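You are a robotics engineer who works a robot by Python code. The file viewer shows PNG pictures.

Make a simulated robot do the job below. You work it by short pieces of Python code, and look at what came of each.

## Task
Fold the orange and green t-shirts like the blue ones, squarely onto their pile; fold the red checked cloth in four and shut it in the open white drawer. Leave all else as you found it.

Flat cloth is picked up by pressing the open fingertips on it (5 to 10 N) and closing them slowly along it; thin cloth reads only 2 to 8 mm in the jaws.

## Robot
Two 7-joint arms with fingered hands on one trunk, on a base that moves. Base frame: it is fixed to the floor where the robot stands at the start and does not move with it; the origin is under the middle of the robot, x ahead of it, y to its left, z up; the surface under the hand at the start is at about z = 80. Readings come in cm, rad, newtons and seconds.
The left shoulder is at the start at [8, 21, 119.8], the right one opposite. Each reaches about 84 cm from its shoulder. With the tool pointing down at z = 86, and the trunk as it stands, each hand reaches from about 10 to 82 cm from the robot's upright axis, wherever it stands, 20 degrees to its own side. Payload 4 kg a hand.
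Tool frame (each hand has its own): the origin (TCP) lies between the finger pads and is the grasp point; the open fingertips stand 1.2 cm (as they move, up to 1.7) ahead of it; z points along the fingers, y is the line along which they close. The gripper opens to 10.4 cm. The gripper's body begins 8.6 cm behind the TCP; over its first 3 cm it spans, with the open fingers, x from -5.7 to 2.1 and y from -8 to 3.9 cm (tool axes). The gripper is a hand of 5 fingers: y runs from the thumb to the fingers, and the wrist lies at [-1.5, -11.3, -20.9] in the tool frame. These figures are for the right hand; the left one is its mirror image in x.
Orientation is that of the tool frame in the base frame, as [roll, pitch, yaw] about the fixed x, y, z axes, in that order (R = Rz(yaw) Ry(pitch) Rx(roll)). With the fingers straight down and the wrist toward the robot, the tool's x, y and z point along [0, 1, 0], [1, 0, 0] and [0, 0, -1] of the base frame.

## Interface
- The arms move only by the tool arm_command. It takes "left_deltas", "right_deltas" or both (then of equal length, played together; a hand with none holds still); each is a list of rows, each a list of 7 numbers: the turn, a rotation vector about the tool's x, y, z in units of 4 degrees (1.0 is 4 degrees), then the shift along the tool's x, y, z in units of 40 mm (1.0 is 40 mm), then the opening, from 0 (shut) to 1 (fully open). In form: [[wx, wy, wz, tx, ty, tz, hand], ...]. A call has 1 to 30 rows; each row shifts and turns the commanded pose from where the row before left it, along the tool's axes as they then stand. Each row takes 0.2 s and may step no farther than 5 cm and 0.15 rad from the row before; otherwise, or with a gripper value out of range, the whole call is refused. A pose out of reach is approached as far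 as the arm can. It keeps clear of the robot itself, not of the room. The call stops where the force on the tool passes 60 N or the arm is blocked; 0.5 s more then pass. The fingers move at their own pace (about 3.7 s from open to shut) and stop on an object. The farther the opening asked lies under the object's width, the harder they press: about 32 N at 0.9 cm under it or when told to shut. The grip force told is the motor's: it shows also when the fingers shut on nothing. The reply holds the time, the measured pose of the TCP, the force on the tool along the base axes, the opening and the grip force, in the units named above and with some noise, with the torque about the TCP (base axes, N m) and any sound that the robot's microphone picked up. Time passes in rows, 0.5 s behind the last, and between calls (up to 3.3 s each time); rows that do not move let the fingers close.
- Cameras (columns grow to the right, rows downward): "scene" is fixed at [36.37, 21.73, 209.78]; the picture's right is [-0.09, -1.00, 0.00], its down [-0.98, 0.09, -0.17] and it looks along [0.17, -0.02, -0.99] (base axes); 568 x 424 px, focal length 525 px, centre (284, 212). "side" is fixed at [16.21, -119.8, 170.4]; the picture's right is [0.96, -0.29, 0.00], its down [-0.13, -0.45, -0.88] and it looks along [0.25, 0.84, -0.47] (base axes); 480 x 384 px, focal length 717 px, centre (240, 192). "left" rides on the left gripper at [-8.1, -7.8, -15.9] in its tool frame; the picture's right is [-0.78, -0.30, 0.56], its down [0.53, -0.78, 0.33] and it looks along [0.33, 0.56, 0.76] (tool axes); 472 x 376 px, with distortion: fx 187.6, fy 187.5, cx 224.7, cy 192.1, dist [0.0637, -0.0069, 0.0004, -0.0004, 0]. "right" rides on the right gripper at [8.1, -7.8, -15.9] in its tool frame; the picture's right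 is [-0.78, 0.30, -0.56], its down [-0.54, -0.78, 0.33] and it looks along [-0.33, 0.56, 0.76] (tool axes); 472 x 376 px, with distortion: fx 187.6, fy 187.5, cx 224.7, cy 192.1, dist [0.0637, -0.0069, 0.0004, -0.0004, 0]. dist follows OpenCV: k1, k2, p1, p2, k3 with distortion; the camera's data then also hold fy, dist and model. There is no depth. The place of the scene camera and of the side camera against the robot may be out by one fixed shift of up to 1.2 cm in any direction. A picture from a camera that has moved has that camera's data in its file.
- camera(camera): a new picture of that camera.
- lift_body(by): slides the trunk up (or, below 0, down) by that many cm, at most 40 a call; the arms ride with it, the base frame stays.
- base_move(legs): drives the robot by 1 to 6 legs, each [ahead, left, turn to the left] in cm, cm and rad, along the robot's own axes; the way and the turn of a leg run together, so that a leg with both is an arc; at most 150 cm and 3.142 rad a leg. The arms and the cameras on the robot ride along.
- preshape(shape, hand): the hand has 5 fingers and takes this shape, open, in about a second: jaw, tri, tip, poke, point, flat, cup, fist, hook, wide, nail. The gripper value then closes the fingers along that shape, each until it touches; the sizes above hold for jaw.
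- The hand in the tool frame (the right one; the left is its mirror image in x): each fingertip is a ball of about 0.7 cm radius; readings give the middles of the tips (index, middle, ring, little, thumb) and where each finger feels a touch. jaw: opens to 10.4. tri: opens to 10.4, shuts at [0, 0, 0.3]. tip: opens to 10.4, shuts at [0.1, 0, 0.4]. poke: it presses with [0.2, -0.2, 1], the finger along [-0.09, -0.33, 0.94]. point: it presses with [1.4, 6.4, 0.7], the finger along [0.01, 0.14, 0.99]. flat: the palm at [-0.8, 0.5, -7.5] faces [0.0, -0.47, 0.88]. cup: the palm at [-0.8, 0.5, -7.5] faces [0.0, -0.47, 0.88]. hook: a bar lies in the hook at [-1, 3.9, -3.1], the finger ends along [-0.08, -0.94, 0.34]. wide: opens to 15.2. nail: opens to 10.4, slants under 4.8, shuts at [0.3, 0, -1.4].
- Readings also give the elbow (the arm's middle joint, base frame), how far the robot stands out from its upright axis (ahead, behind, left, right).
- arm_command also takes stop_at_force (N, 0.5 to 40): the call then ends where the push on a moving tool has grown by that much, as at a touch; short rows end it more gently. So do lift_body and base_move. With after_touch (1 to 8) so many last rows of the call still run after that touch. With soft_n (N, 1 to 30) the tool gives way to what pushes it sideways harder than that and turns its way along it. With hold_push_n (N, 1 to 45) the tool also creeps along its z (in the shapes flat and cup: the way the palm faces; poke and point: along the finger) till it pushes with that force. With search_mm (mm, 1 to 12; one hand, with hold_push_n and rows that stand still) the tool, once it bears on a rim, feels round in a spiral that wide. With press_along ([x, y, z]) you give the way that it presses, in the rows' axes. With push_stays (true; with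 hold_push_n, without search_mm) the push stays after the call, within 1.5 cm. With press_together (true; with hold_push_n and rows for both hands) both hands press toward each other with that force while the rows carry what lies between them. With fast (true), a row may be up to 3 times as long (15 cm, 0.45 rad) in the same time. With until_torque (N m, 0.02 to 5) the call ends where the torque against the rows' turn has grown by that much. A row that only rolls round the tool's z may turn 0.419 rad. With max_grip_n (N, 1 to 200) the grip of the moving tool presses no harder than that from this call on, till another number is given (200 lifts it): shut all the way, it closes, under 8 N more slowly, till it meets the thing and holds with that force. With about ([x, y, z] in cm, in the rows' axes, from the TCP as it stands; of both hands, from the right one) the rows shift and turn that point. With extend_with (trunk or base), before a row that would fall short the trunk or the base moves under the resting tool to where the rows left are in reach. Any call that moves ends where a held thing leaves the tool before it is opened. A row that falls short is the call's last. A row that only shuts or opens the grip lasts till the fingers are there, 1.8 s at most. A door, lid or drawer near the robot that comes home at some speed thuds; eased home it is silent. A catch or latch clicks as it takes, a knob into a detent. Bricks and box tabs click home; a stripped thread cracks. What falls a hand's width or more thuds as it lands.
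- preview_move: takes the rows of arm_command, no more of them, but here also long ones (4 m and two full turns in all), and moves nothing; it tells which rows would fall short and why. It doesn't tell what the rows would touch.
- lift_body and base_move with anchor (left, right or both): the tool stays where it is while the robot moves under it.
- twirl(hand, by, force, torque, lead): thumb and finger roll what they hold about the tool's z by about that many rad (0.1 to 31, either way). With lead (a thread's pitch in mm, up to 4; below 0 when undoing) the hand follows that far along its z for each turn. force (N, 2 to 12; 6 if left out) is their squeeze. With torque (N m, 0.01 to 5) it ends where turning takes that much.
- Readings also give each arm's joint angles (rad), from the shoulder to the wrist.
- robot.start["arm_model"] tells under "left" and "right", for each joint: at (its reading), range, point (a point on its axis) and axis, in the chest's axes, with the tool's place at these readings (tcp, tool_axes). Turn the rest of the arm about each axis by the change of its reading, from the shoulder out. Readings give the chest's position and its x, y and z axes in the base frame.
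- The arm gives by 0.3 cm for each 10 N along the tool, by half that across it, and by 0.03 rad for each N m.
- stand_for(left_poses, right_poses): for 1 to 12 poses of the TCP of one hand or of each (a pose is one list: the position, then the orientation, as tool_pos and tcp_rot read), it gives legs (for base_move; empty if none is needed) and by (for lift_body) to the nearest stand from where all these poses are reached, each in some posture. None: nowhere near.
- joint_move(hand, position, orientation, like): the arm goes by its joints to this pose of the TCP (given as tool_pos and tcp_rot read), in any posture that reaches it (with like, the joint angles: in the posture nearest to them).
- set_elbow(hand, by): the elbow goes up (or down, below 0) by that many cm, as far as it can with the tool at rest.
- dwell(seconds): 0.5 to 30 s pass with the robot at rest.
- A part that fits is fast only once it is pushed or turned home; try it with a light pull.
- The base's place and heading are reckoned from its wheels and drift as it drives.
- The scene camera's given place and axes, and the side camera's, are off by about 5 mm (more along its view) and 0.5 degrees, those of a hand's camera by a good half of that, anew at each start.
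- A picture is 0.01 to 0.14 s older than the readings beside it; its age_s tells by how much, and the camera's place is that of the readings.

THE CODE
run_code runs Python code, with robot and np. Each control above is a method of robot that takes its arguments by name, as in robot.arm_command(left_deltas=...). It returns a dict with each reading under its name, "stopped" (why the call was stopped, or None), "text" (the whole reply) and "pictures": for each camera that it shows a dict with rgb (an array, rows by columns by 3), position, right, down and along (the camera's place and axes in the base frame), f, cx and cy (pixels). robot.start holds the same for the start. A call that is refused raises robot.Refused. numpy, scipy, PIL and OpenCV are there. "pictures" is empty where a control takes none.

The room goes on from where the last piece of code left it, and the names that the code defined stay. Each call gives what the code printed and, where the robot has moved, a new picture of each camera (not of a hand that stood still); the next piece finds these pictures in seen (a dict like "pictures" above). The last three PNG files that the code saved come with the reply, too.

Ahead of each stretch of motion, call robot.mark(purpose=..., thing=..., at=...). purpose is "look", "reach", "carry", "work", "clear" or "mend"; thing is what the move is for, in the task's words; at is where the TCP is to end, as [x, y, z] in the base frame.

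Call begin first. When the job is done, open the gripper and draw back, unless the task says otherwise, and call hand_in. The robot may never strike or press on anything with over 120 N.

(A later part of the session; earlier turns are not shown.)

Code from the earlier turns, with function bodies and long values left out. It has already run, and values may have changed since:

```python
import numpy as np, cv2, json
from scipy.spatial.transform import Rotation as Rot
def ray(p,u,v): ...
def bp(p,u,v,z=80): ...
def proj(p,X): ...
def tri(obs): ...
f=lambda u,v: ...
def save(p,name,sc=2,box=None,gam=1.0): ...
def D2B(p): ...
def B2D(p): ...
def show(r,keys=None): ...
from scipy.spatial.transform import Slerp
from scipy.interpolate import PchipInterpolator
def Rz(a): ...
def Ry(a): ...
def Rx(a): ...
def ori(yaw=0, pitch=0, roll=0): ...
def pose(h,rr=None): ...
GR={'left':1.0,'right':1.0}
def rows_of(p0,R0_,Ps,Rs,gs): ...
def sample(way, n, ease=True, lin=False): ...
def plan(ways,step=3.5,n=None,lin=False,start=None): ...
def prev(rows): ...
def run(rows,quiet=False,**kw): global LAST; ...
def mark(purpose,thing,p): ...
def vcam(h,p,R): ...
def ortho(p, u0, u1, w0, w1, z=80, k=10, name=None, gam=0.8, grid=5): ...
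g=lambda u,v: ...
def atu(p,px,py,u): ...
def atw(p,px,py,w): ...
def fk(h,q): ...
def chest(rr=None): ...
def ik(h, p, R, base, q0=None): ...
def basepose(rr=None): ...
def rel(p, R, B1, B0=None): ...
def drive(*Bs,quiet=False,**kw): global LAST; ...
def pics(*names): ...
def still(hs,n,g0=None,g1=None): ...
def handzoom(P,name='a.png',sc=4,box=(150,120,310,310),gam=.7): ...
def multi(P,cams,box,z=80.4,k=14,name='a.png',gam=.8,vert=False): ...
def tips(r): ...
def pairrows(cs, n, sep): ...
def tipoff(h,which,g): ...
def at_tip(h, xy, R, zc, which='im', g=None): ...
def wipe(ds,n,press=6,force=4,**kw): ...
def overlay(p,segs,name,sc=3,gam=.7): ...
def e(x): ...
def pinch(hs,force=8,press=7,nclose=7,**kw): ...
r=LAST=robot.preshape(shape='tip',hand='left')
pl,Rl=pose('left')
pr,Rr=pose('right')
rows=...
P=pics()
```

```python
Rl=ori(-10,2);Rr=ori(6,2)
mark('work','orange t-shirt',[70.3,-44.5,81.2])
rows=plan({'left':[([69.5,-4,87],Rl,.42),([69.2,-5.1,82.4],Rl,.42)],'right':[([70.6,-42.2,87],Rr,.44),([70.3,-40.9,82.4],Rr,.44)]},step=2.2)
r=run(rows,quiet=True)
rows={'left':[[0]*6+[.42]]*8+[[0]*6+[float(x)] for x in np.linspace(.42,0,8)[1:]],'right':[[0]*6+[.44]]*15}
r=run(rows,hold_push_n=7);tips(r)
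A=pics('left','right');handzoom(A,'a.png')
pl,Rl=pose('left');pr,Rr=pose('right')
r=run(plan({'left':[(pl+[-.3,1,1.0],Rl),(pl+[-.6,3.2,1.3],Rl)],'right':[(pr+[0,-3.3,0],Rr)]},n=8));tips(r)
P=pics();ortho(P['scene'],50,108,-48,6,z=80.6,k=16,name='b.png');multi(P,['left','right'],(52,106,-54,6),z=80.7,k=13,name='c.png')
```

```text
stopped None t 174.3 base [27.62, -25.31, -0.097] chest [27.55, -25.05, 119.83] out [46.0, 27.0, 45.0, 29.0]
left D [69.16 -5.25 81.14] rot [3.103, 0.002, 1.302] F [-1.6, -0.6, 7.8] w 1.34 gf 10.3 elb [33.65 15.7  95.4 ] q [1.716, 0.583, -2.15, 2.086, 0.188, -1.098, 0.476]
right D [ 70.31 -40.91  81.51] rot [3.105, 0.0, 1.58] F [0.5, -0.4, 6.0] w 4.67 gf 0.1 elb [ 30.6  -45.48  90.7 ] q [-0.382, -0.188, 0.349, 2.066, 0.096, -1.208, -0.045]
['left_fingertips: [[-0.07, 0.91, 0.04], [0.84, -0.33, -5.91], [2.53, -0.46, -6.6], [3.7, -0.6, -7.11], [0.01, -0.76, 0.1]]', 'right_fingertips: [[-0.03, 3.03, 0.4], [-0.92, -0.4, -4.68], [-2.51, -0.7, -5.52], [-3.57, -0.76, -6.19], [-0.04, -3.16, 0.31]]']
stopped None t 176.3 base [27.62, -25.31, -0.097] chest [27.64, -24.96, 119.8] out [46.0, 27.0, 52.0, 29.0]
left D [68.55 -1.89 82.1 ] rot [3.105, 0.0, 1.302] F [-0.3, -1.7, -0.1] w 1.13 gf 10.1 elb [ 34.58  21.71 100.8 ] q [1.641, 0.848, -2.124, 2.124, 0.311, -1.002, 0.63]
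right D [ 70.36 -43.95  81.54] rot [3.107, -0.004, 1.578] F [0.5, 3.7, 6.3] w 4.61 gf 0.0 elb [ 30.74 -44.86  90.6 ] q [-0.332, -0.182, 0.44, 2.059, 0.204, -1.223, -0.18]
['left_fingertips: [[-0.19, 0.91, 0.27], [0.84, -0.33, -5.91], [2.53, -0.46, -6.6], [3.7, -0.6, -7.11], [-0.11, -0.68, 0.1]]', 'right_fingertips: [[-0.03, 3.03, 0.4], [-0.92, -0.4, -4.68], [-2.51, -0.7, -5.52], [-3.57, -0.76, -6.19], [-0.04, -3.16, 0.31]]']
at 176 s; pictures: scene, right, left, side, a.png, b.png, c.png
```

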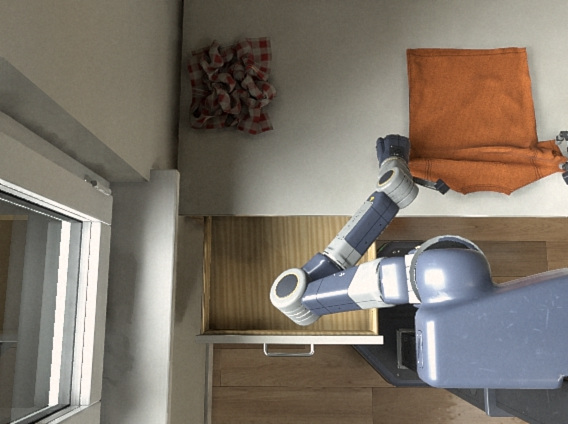

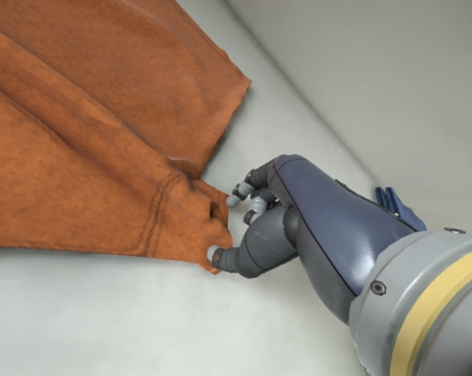

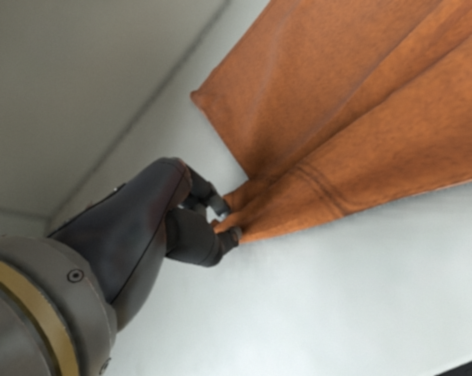

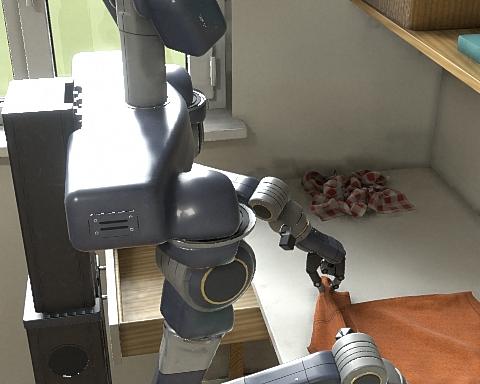

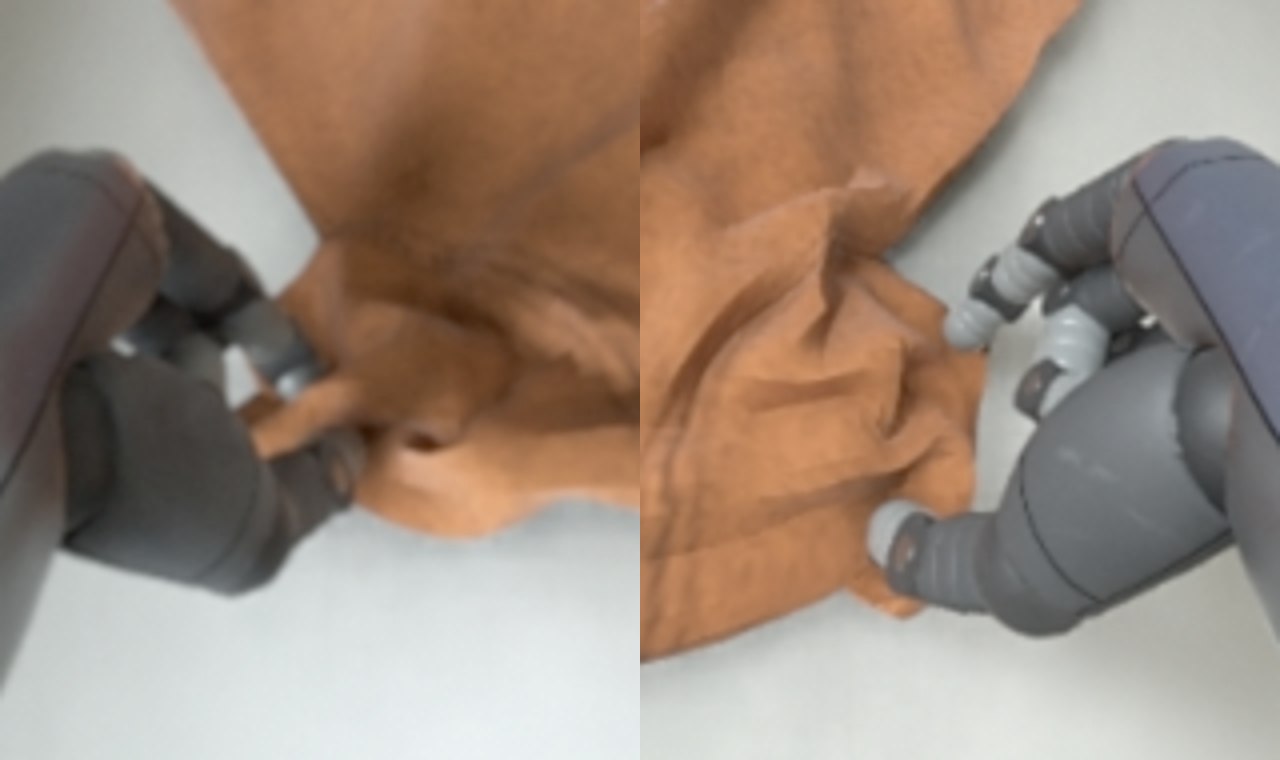

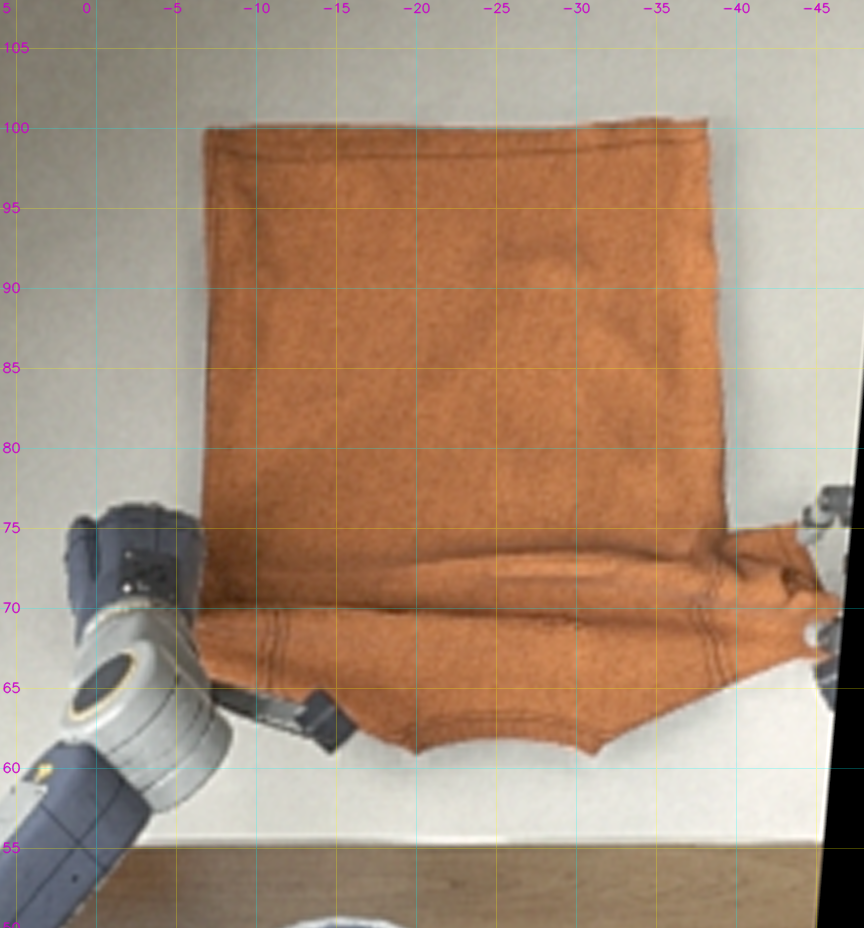

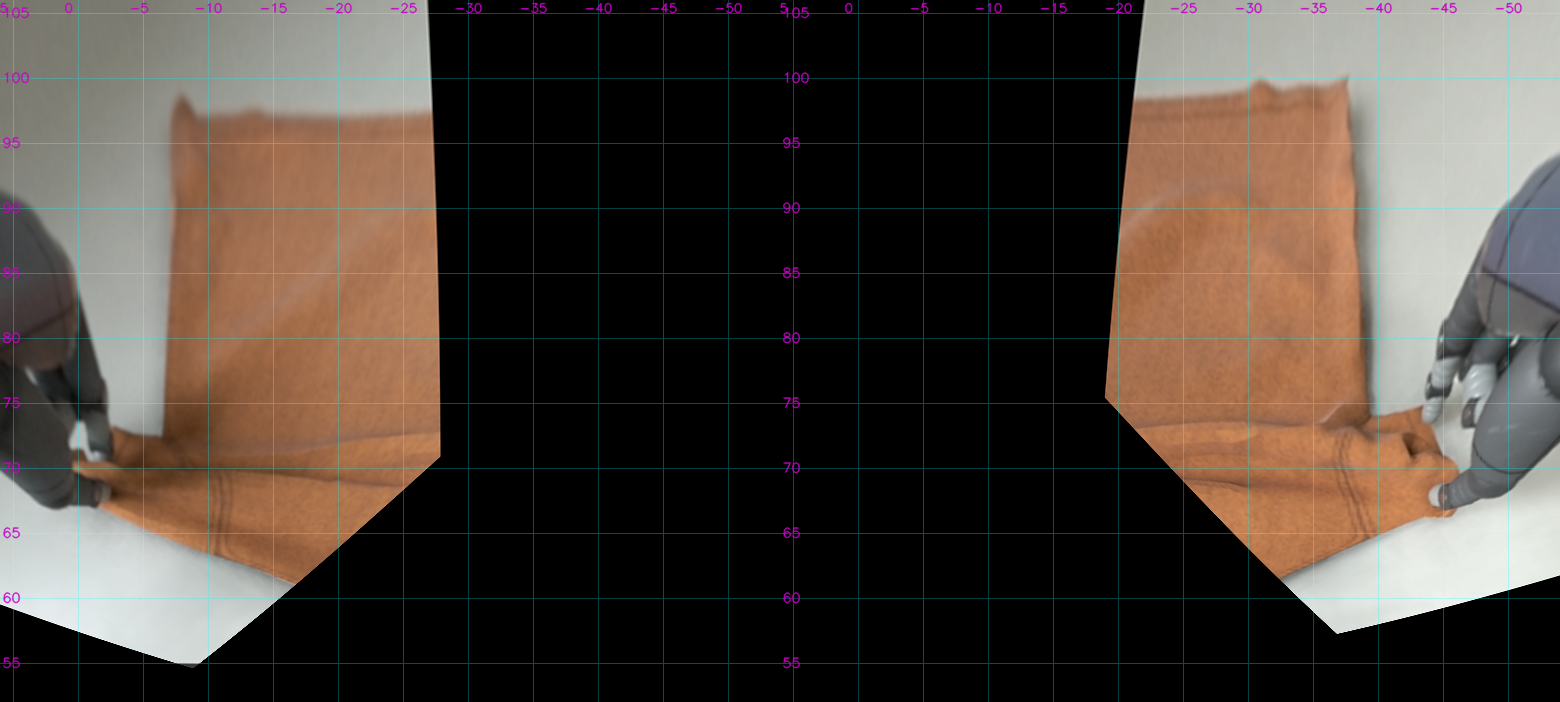

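```python
B1=(35,-36,15)
pl,Rl=pose('left');pr,Rr=pose('right')
tp,tR=rel([94,-10.5,88],ori(25,2),B1);print(tp)
rows=plan({'right':[(pr+[0,.5,4.5],Rr,.44),([82,-30,90],ori(10,2),.42),(tp,tR,.4)],'left':[(pl+[-.3,-.6,0],Rl),(pl+[-1.5,-1,0],Rl)]},step=3)
prev(rows)
mark('reach','orange t-shirt',[95,-9,81.3])
r=run(rows)
r=drive(B1,anchor='left');tips(r)
P=pics();ortho(P['scene'],50,108,-48,6,z=80.6,k=16,name='b.png');multi(P,['left','right'],(72,106,-30,4),z=80.7,k=20,name='c.png')
```

```text
[ 93.52 -13.25  88.  ]
every row is in reach
left fingertips at the last pose, as now bent (base frame): [[67.3, -9.8, 81.8], [66.2, -8.5, 88.0], [66.5, -6.8, 88.7], [66.6, -5.6, 89.2], [65.8, -9.3, 81.9]]
right fingertips at the last pose, as now bent (base frame): [[94.7, -22.1, 87.2], [91.2, -23.2, 92.2], [91.0, -24.9, 93.0], [90.9, -26.0, 93.7], [88.6, -22.6, 87.1]]
stopped None t 180.7 base [27.62, -25.31, -0.097] chest [27.81, -24.92, 119.84] out [68.0, 27.0, 53.0, 30.0]
left D [67.16 -2.9  82.07] rot [3.105, 0.0, 1.302] F [-0.4, -1.8, -0.5] w 1.12 gf 9.5 elb [ 35.26  22.99 102.3 ] q [1.613, 0.906, -2.203, 2.168, 0.232, -1.0, 0.77]
right D [ 93.41 -13.43  87.53] rot [3.107, 0.0, 1.653] F [-0.1, -1.2, -0.7] w 4.15 gf 0.1 elb [ 55.98 -30.47  99.6 ] q [-0.602, 0.899, 0.143, 0.901, -0.326, -1.141, 0.333]
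stopped None t 184.1 base [31.52, -38.85, 0.169] chest [31.6, -38.58, 119.83] out [68.0, 27.0, 57.0, 30.0]
left D [67.02 -2.67 82.04] rot [3.103, 0.0, 1.304] F [-0.4, -1.0, -0.3] w 1.12 gf 9.8 elb [ 29.75  14.52 111.  ] q [1.508, 1.236, -2.138, 2.021, 0.691, -0.606, 0.464]
right D [ 93.97 -10.37  87.5 ] rot [3.107, 0.0, 1.918] F [0.5, 0.5, 0.6] w 4.15 gf 0.1 elb [ 62.29 -36.6   99.6 ] q [-0.604, 0.899, 0.143, 0.901, -0.328, -1.143, 0.333]
base D [ 35.1  -35.65  15.18]
['left_fingertips: [[-0.19, 0.91, 0.27], [0.84, -0.33, -5.91], [2.53, -0.46, -6.6], [3.7, -0.6, -7.11], [-0.11, -0.68, 0.1]]', 'right_fingertips: [[0.02, 2.85, 0.39], [-0.92, -0.4, -4.68], [-2.51, -0.7, -5.52], [-3.57, -0.76, -6.19], [0.04, -2.9, 0.33]]']
at 184 s; pictures: scene, right, left, side, b.png, c.png
```

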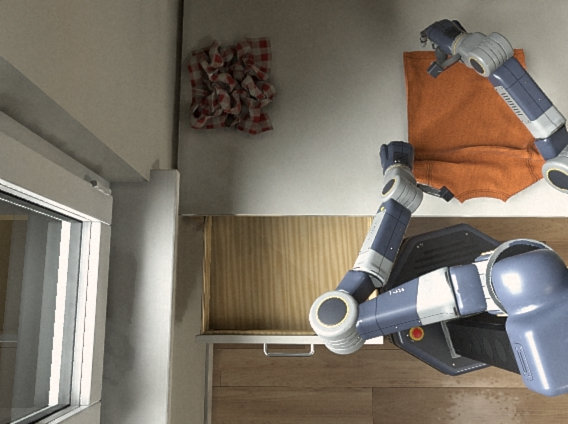

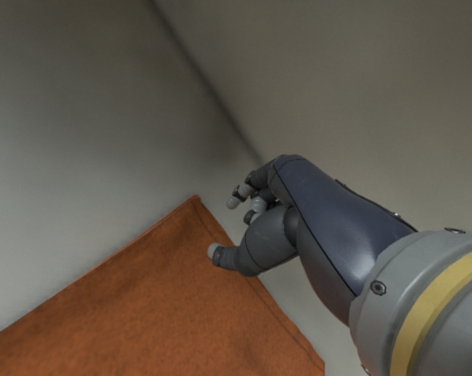

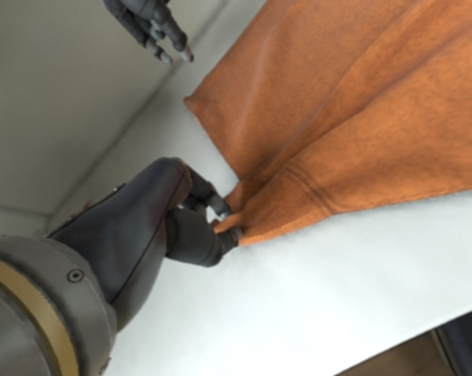

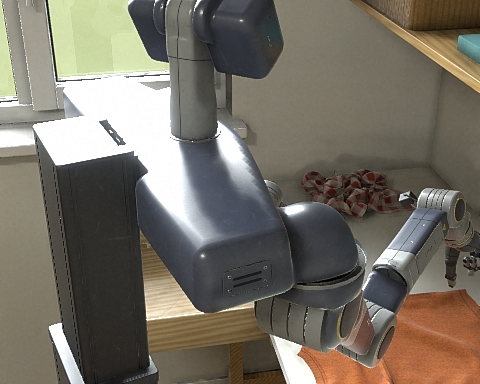

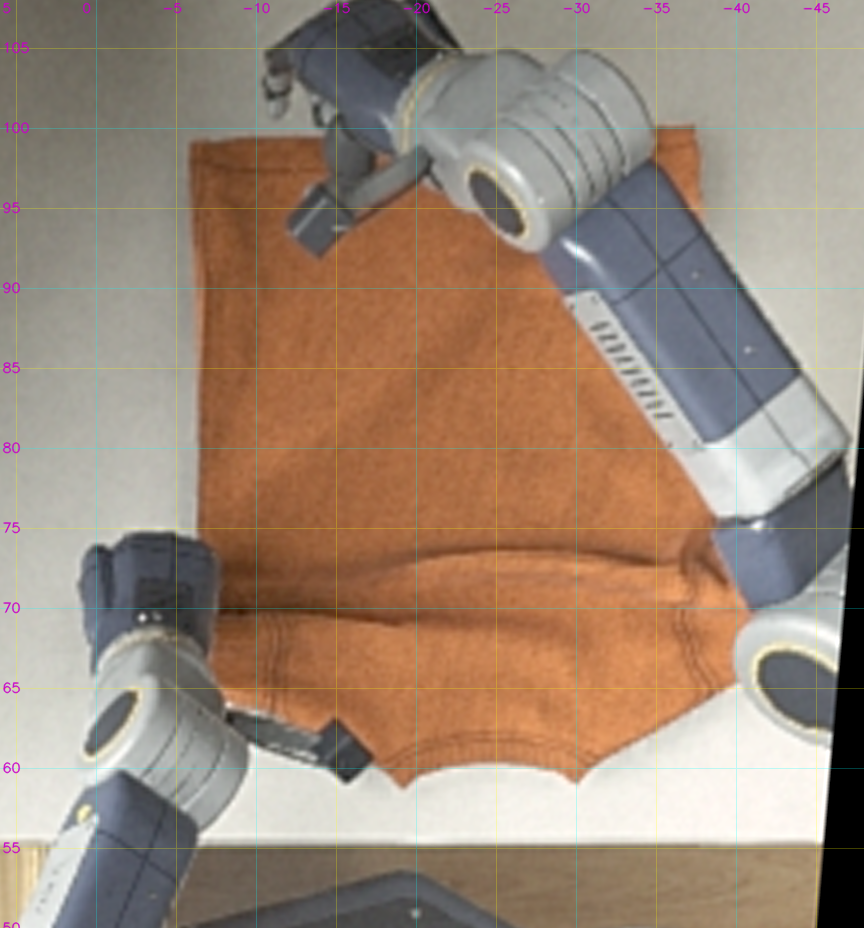

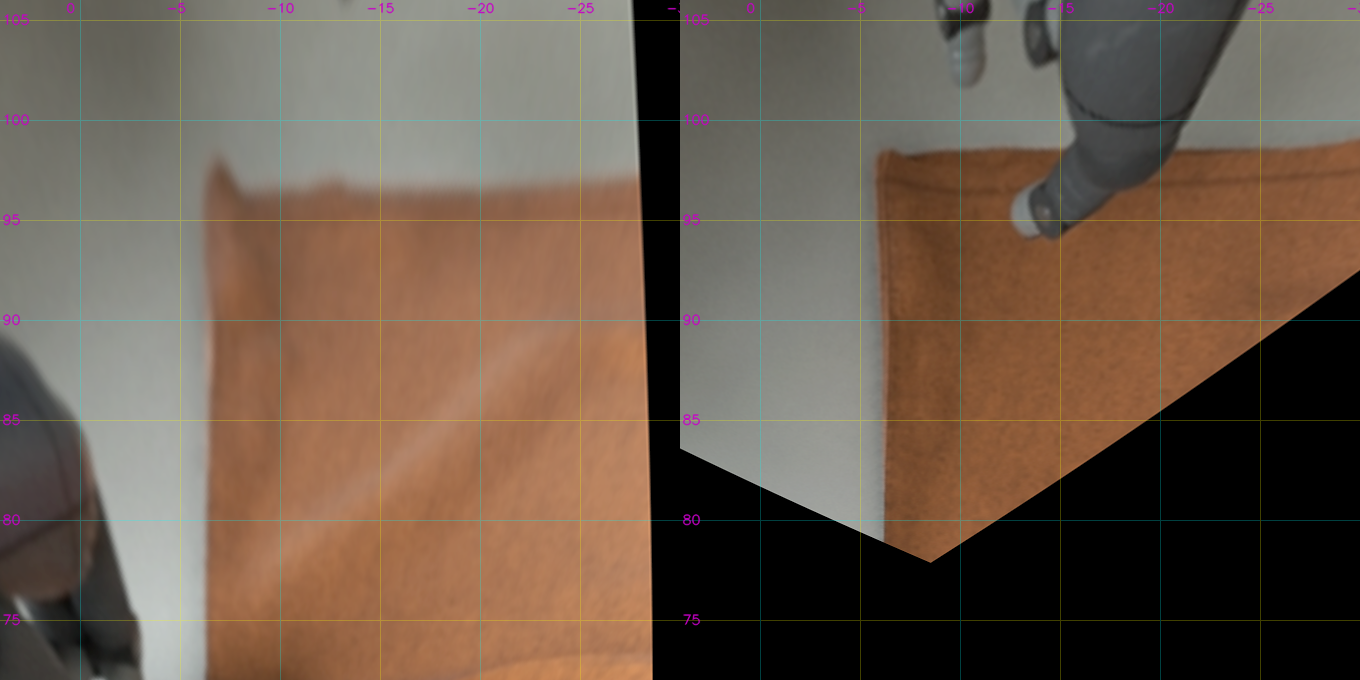

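```python
Rr=ori(12,2)
rows=plan({'right':[([94.2,-8.2,84.6],Rr,.4),([94.2,-7.7,82.5],Rr,.4)]},step=1.8);prev(rows)
mark('reach','orange t-shirt',[94.2,-7.7,81.3])
r=run(rows,quiet=True)
r=pinch(['right'],force=7,press=7,nclose=7)
P=pics();handzoom(P,'a.png');ortho(P['scene'],50,108,-48,6,z=80.6,k=16,name='b.png');
```

```text
every row is in reach
right fingertips at the last pose, as now bent (base frame): [[95.8, -16.4, 82.2], [92.5, -17.6, 87.2], [92.4, -19.3, 88.0], [92.4, -20.4, 88.7], [90.1, -17.0, 82.1]]
stopped None t 190.0 base [31.51, -38.83, 0.169] chest [31.49, -38.57, 119.83] out [69.0, 27.0, 57.0, 30.0]
left D [67.   -2.69 82.07] rot [3.101, 0.0, 1.305] F [0.6, -1.7, -0.9] w 1.12 gf 10.0 elb [ 29.75  14.52 111.  ] q [1.506, 1.236, -2.136, 2.019, 0.689, -0.607, 0.466]
right D [94.26 -7.62 81.11] rot [3.107, -0.002, 1.683] F [-1.2, 0.5, 6.6] w 1.35 gf 10.6 elb [ 63.   -34.52 102.2 ] q [-0.642, 1.009, 0.094, 0.483, -0.559, -0.972, 0.822]
['left_fingertips: [[-0.19, 0.91, 0.27], [0.84, -0.33, -5.91], [2.53, -0.46, -6.6], [3.7, -0.6, -7.11], [-0.11, -0.68, 0.1]]', 'right_fingertips: [[0.06, 0.83, 0.15], [-0.8, -0.2, -5.72], [-2.52, -0.51, -6.48], [-3.69, -0.61, -6.96], [0.11, -0.76, 0.12]]']
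at 190 s; pictures: scene, right, side, a.png, b.png
```

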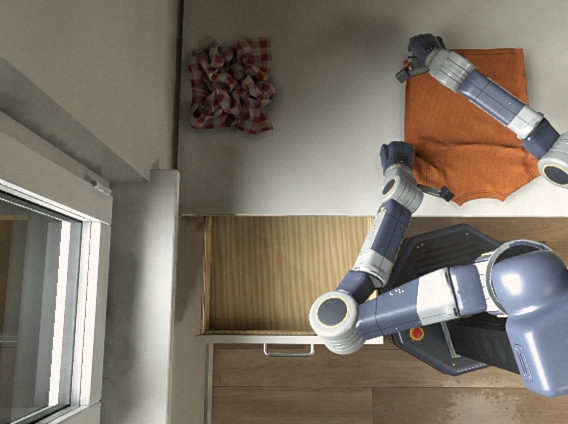

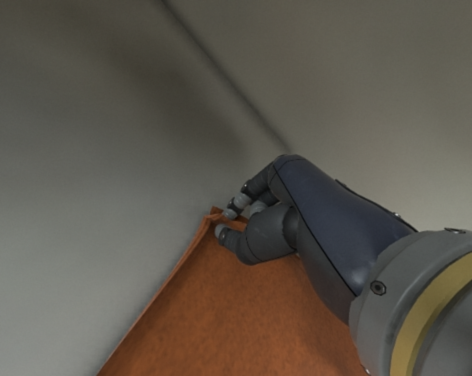

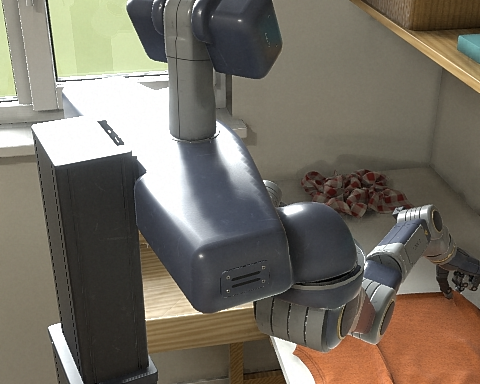

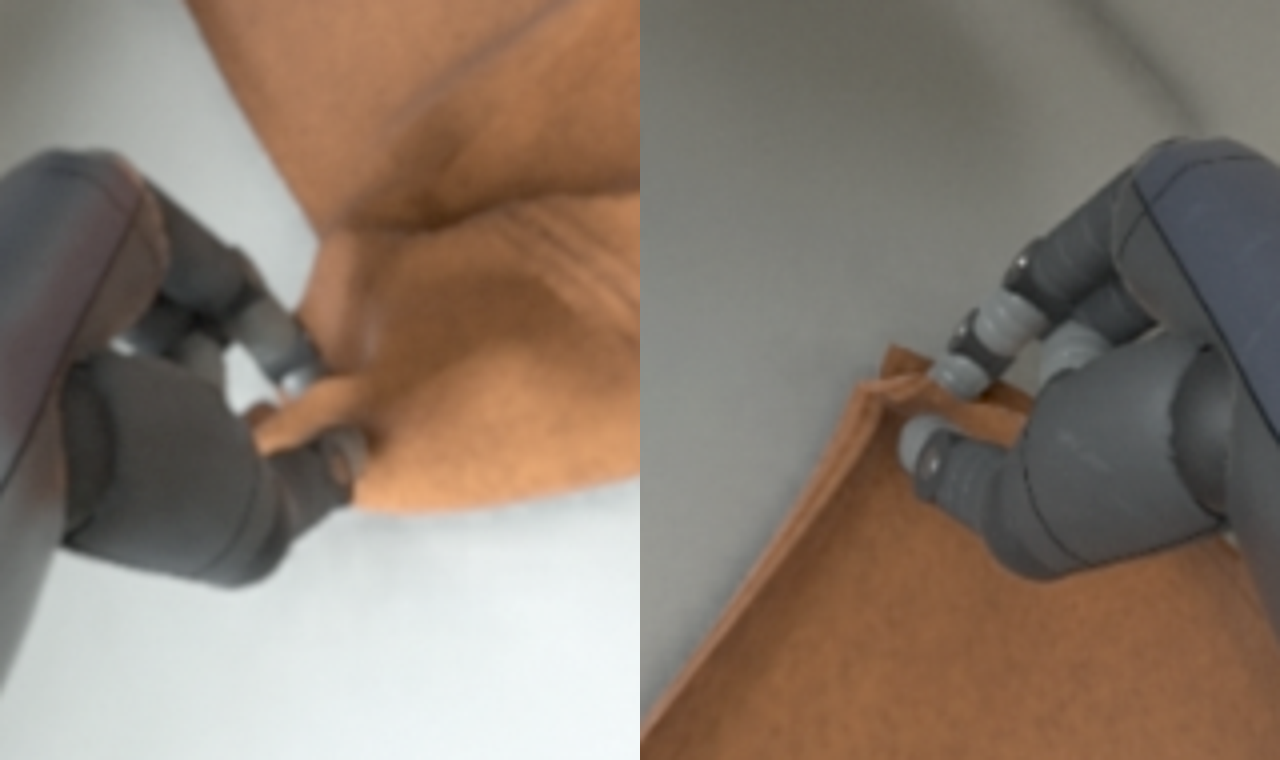

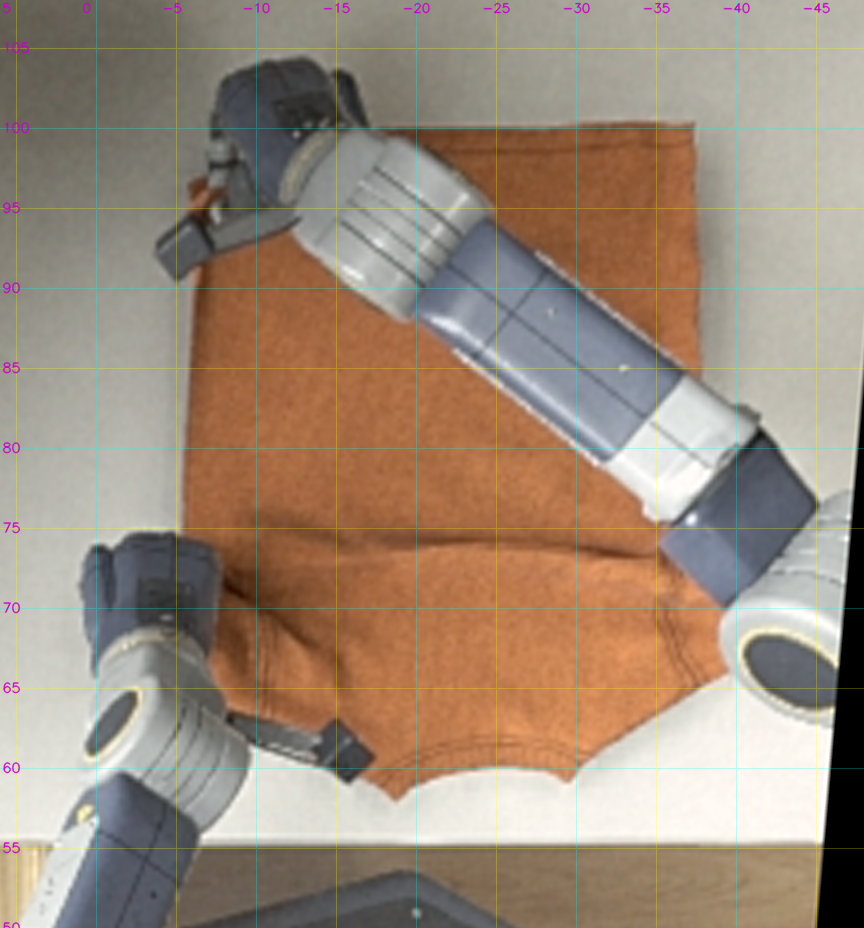

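```python
def arcrows(spec,n=18):
    # spec[h]=(end position, apex height above chord, end orientation); half-ellipse from the present pose
    out={}
    v=np.minimum(1,np.minimum(np.arange(1,n+1),np.arange(n,0,-1))/2.5);t=np.cumsum(v)/v.sum()
    for h,(pe,H,Re) in spec.items():
        p,R=pose(h);pe=np.array(pe,float)
        a=.6*(1-np.cos(np.pi*t))/2+.4*t; b=.75*np.sin(np.pi*t)+.25*np.sin(np.pi*t)**2
        Ps=p+(pe-p)*a[:,None]+np.outer(b,[0,0,H])
        Rs=Slerp([0,1],Rot.from_matrix([R,Re]))(np.clip(t,0,1)).as_matrix()
        out[h]=rows_of(p,R,Ps,Rs,[GR[h]]*n)
    return out
rows=arcrows({'left':([66.8,-25.1,83.2],10.3,ori(-35,2)),'right':([95.3,-16.4,82.6],4.6,ori(15,2,22))},20)
prev(rows)
mark('work','orange t-shirt',[66.8,-25.1,83.2])
r=run(rows);tips(r)
P=pics();handzoom(P,'a.png',sc=3,box=(110,80,350,340));ortho(P['scene'],50,108,-48,6,z=81,k=16,name='b.png');
```

```text
every row is in reach
left fingertips at the last pose, as now bent (base frame): [[64.6, -32.2, 82.9], [64.2, -30.5, 89.0], [65.2, -29.2, 89.7], [65.8, -28.1, 90.2], [63.5, -31.1, 83.0]]
right fingertips at the last pose, as now bent (base frame): [[94.0, -25.2, 82.3], [93.4, -28.5, 87.4], [93.4, -30.3, 87.5], [93.5, -31.6, 87.5], [92.5, -25.5, 82.3]]
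stopped None t 194.5 base [31.52, -38.83, 0.169] chest [31.6, -38.65, 119.82] out [67.0, 27.0, 48.0, 30.0]
left D [ 66.91 -25.07  83.13] rot [3.108, -0.005, 0.866] F [1.6, 0.9, 0.6] w 1.12 gf 10.3 elb [ 47.85  11.14 106.  ] q [0.826, 1.058, -2.077, 2.101, 0.419, -0.916, 0.759]
right D [ 95.26 -16.58  82.33] rot [3.102, -0.38, 1.757] F [-3.7, -0.9, 1.7] w 1.3 gf 10.2 elb [ 59.72 -42.17  94.6 ] q [-0.485, 0.641, 0.29, 1.098, 0.01, -0.965, 0.298]
['left_fingertips: [[-0.12, 0.95, 0.32], [0.84, -0.33, -5.91], [2.53, -0.46, -6.6], [3.7, -0.6, -7.11], [-0.11, -0.68, 0.1]]', 'right_fingertips: [[0.12, 0.62, 0.22], [-0.82, -0.22, -5.86], [-2.52, -0.51, -6.48], [-3.69, -0.61, -6.96], [0.07, -0.85, 0.19]]']
at 195 s; pictures: scene, right, left, side, a.png, b.png
```

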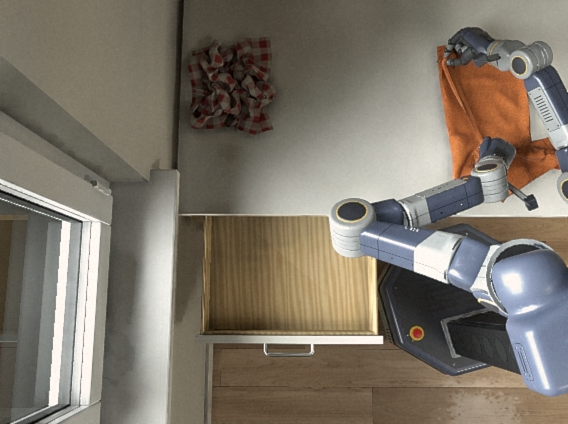

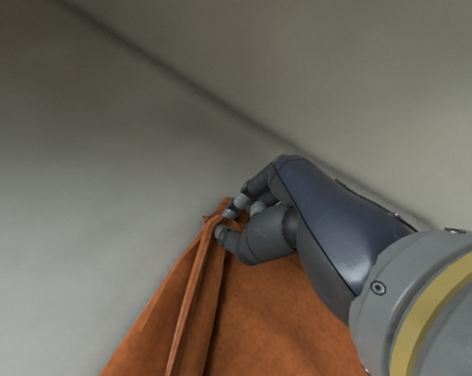

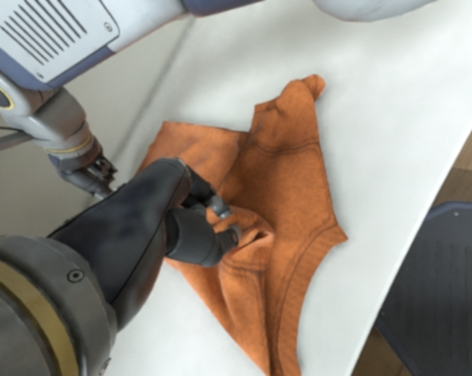

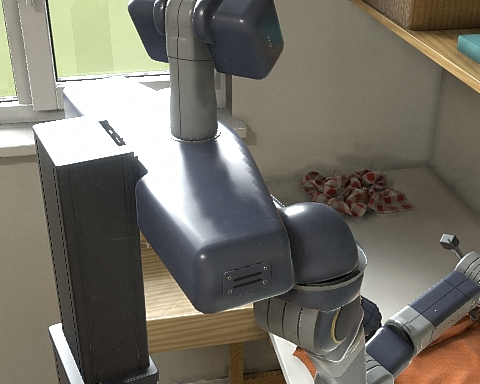

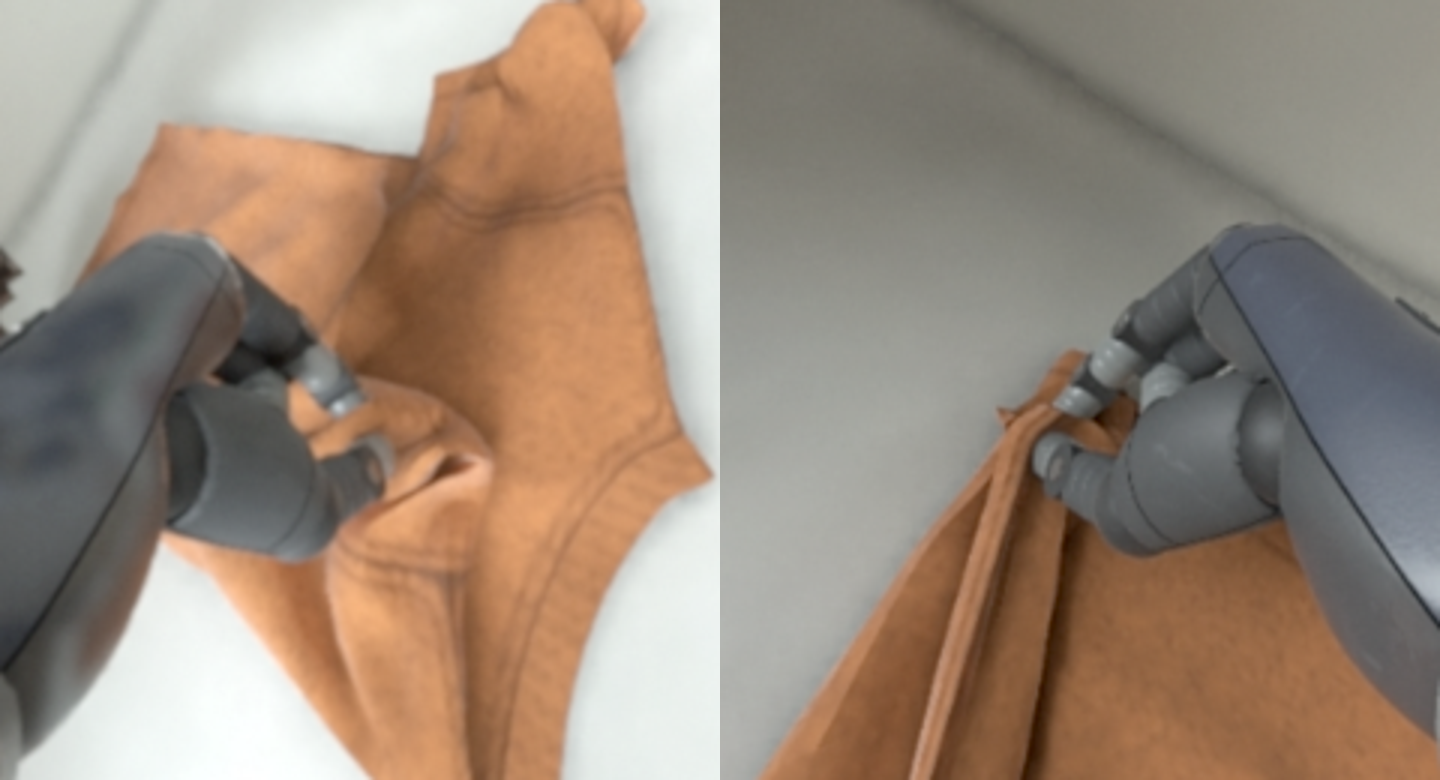

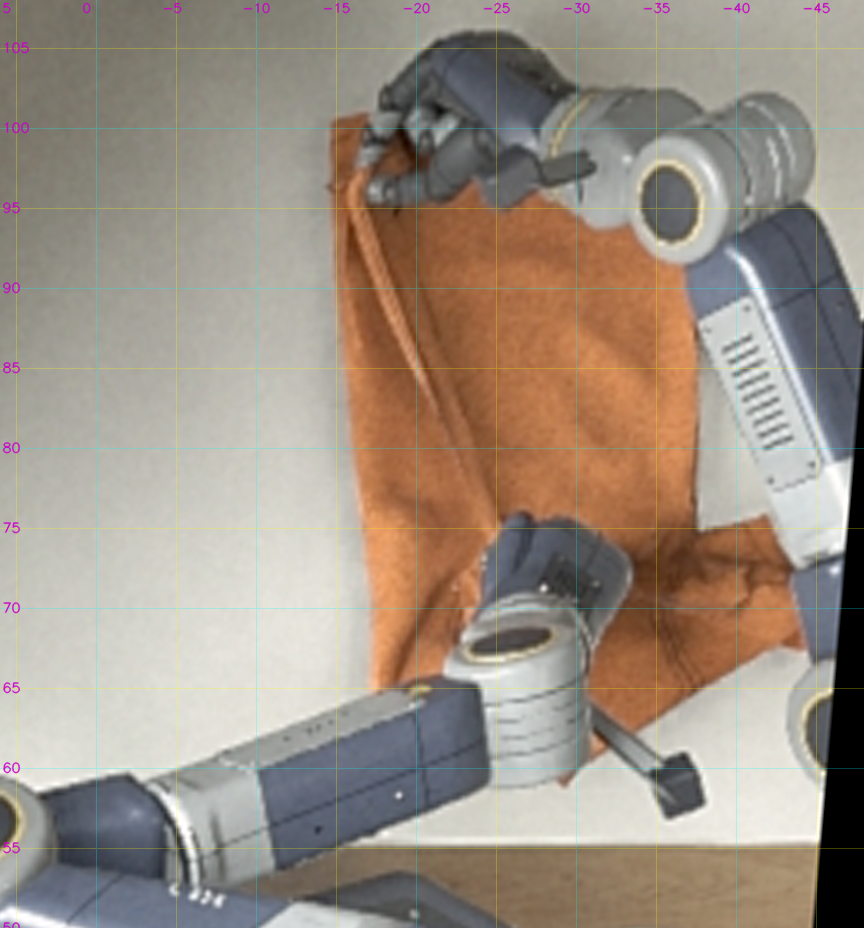

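```python
HA=np.array([0,.47,.88]);HA/=np.linalg.norm(HA)
def rolled(yaw,pitch,phi): return ori(yaw,pitch)@Rot.from_rotvec(HA*np.radians(phi)).as_matrix()
def handpts(h):
    sx=1 if h=='right' else -1
    pts=[[0,0,1.1],[0,1.6,.3],[0,-1.6,.3],[0,3.6,-2.5],[0,4.4,-6],[2.3,4,-8.6],[-5.8,3.9,-8.6],[-5.8,3.5,-5],[-4.4,-1,-5],[2,-5,-5],[2.1,-8,-10],[-5.7,-6,-11],[10.5,-7.8,-15.9],[8.1,-10,-15.9],[8.1,-5.5,-14.5]]
    return np.array(pts)*[sx,1,1]
def lowest(h,R): return (handpts(h)@R.T)[:,2].min()
for h,y in(('left',-15),('right',15)):
    for pit,phi in[(19,90),(19,120),(19,150),(10,150),(15,170),(10,120)]:
        R=rolled(y,pit,phi);print(h,pit,phi,'x',R[:,0],'z',R[:,2],'low',round(lowest(h,R),1))
b=(*basepose(),119.8)
ql=LAST['left_joint angles'];qr=LAST['right_joint angles']
for p,phi in[([67,-18,91],40),([67,-11,93.5],75),([67,-20,91],120),([67,-25,84],150)]:
    ql,e,pts=ik('left',p,rolled(-15,15,phi),b,ql);print('L',round(e,2),ql,pts[3],pts[5])
for p,phi in[([95.3,-14,85.5],50),([95.3,-11,86],75),([95.3,-14,86],110),([95.3,-16.2,83],140)]:
    qr,e,pts=ik('right',p,rolled(15,15,phi),b,qr);print('R',round(e,2),qr,pts[3],pts[5])
```

```text
left 19 90 x [ 0.66 -0.18  0.73] z [ 0.75  0.29 -0.6 ] low -0.7
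left 19 120 x [ 0.44 -0.64  0.63] z [ 0.88  0.19 -0.43] low -1.2
left 19 150 x [ 0.1  -0.92  0.37] z [ 0.95 -0.01 -0.3 ] low -2.4
left 10 150 x [ 0.16 -0.94  0.31] z [ 0.9   0.   -0.44] low -1.9
left 15 170 x [-0.13 -0.98  0.12] z [ 0.93 -0.16 -0.33] low -2.6
left 10 120 x [ 0.53 -0.66  0.53] z [ 0.81  0.21 -0.55] low -1.2
right 19 90 x [0.66 0.18 0.73] z [ 0.5   0.62 -0.6 ] low -2.4
right 19 120 x [ 0.7  -0.33  0.63] z [ 0.67  0.6  -0.43] low -3.8
right 19 150 x [ 0.55 -0.75  0.37] z [ 0.83  0.47 -0.3 ] low -3.7
right 10 150 x [ 0.6  -0.73  0.31] z [ 0.77  0.45 -0.44] low -2.5
right 15 170 x [ 0.38 -0.92  0.12] z [ 0.89  0.32 -0.33] low -2.6
right 10 120 x [ 0.79 -0.31  0.53] z [ 0.6   0.58 -0.55] low -2.6
L 0.0 [ 1.05  1.33 -2.15  2.38  0.16 -0.87  0.58] [ 42.87  15.44 113.69] [ 52.21 -12.75 108.96]
L 0.0 [ 1.11  1.87 -2.23  2.38  0.13 -0.41  0.35] [ 41.14  14.58 130.03] [ 52.42  -6.55 111.84]
L 0.0 [ 0.41  1.81 -2.38  2.38  0.18 -0.89 -0.01] [ 58.77   5.6  128.42] [ 52.1  -16.65 109.31]
L 0.0 [-0.    1.58 -2.55  2.17  0.19 -1.08 -0.3 ] [ 65.79  -4.55 121.81] [ 51.59 -22.14 101.98]
R 0.0 [-0.71  0.68  0.24  1.06 -0.71 -1.06  1.53] [ 57.53 -39.29  95.3 ] [ 78.93 -19.27 102.03]
R 0.0 [-0.77  0.78  0.3   0.93 -0.79 -1.1   2.02] [ 57.67 -36.67  97.13] [ 78.6  -15.73 102.37]
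R 0.0 [-0.83  0.74  0.44  1.03 -0.76 -1.16  2.5 ] [ 55.94 -36.81  96.38] [ 78.46 -17.84 102.45]
R 0.0 [-0.88  0.7   0.57  1.03 -0.72 -1.11  2.95] [ 54.68 -37.07  95.81] [ 78.67 -19.38  99.8 ]
at 195 s; pictures: none, as the robot has not moved
```

```python
def timed(ways,n,ts=None):
    # ways[h]=[(p,R),...] passed at the same moments ts (0..1) by both hands
    out={};v=np.minimum(1,np.minimum(np.arange(1,n+1),np.arange(n,0,-1))/2.0);t=np.clip(np.cumsum(v)/v.sum(),0,1)
    for h,w in ways.items():
        p,R=pose(h);T=np.r_[0,ts if ts is not None else np.arange(1,len(w)+1)/len(w)]
        Ps=PchipInterpolator(T,np.array([p]+[np.array(x[0],float) for x in w]))(t)
        Rs=Slerp(T,Rot.from_matrix([R]+[x[1] for x in w]))(t).as_matrix()
        G=[GR[h]]
        for x in w: G.append(x[2] if len(x)>2 else G[-1])
        out[h]=rows_of(p,R,Ps,Rs,np.interp(t,T,G))
    return out
def chk(rows):
    for h,v in rows.items():
        a=np.array(v);print(h,len(a),'max rot',np.linalg.norm(a[:,:3],axis=1).max()*np.radians(4),'max step',np.linalg.norm(a[:,3:6],axis=1).max()*4)
rows=timed({'left':[([67,-17.5,91],rolled(-22,8,30)),([67,-11,93],rolled(-15,12,72)),([67,-18.5,91.3],rolled(-15,12,112)),([67,-24.8,84.3],rolled(-15,12,148))],
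            'right':[([95.3,-13.5,85],rolled(10,6,42)),([95.3,-10.8,85.6],rolled(5,10,66)),([95.3,-13.3,85.8],rolled(2,12,92)),([95.3,-15.8,83.8],rolled(0,12,115))]},26)
chk(rows);prev(rows)
mark('mend','orange t-shirt',[67,-24.8,84.3])
r=run(rows);tips(r)
P=pics();handzoom(P,'a.png',sc=3,box=(110,80,350,340));ortho(P['scene'],50,108,-48,6,z=81,k=16,name='b.png');
```

```text
left 26 max rot 0.11170107212763743 max step 2.0789224498375125
right 26 max rot 0.11628620684275216 max step 0.7630367161941527
every row is in reach
left fingertips at the last pose, as now bent (base frame): [[64.0, -31.5, 83.3], [59.1, -31.4, 87.3], [58.6, -32.9, 88.3], [58.3, -33.9, 89.1], [64.6, -30.9, 84.8]]
right fingertips at the last pose, as now bent (base frame): [[93.5, -25.3, 83.4], [88.4, -26.3, 86.7], [86.8, -25.4, 86.2], [85.7, -25.0, 85.9], [93.6, -24.1, 84.4]]
stopped None t 203.4 base [31.52, -38.83, 0.169] chest [31.61, -38.67, 119.82] out [65.0, 27.0, 34.0, 30.0]
left D [ 67.12 -24.76  84.36] rot [-2.026, -0.349, -1.488] F [1.8, -0.1, -1.2] w 1.11 gf 10.0 elb [ 64.08   0.14 119.5 ] q [0.152, 1.511, -2.41, 2.176, 0.281, -1.07, -0.524]
right D [ 95.16 -15.86  83.74] rot [-2.306, -0.618, -0.647] F [-5.7, -0.3, 1.1] w 1.29 gf 10.6 elb [ 56.32 -35.06  97.8 ] q [-0.846, 0.806, 0.476, 0.881, -0.887, -1.276, 2.88]
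['left_fingertips: [[-0.04, 0.83, 0.2], [0.84, -0.33, -5.91], [2.53, -0.46, -6.6], [3.7, -0.6, -7.11], [-0.26, -0.75, 0.17]]', 'right_fingertips: [[0.07, 0.81, 0.28], [-0.82, -0.22, -5.86], [-2.52, -0.51, -6.48], [-3.69, -0.61, -6.96], [-0.29, -0.84, -0.03]]']
at 204 s; pictures: scene, right, left, side, a.png, b.png
```

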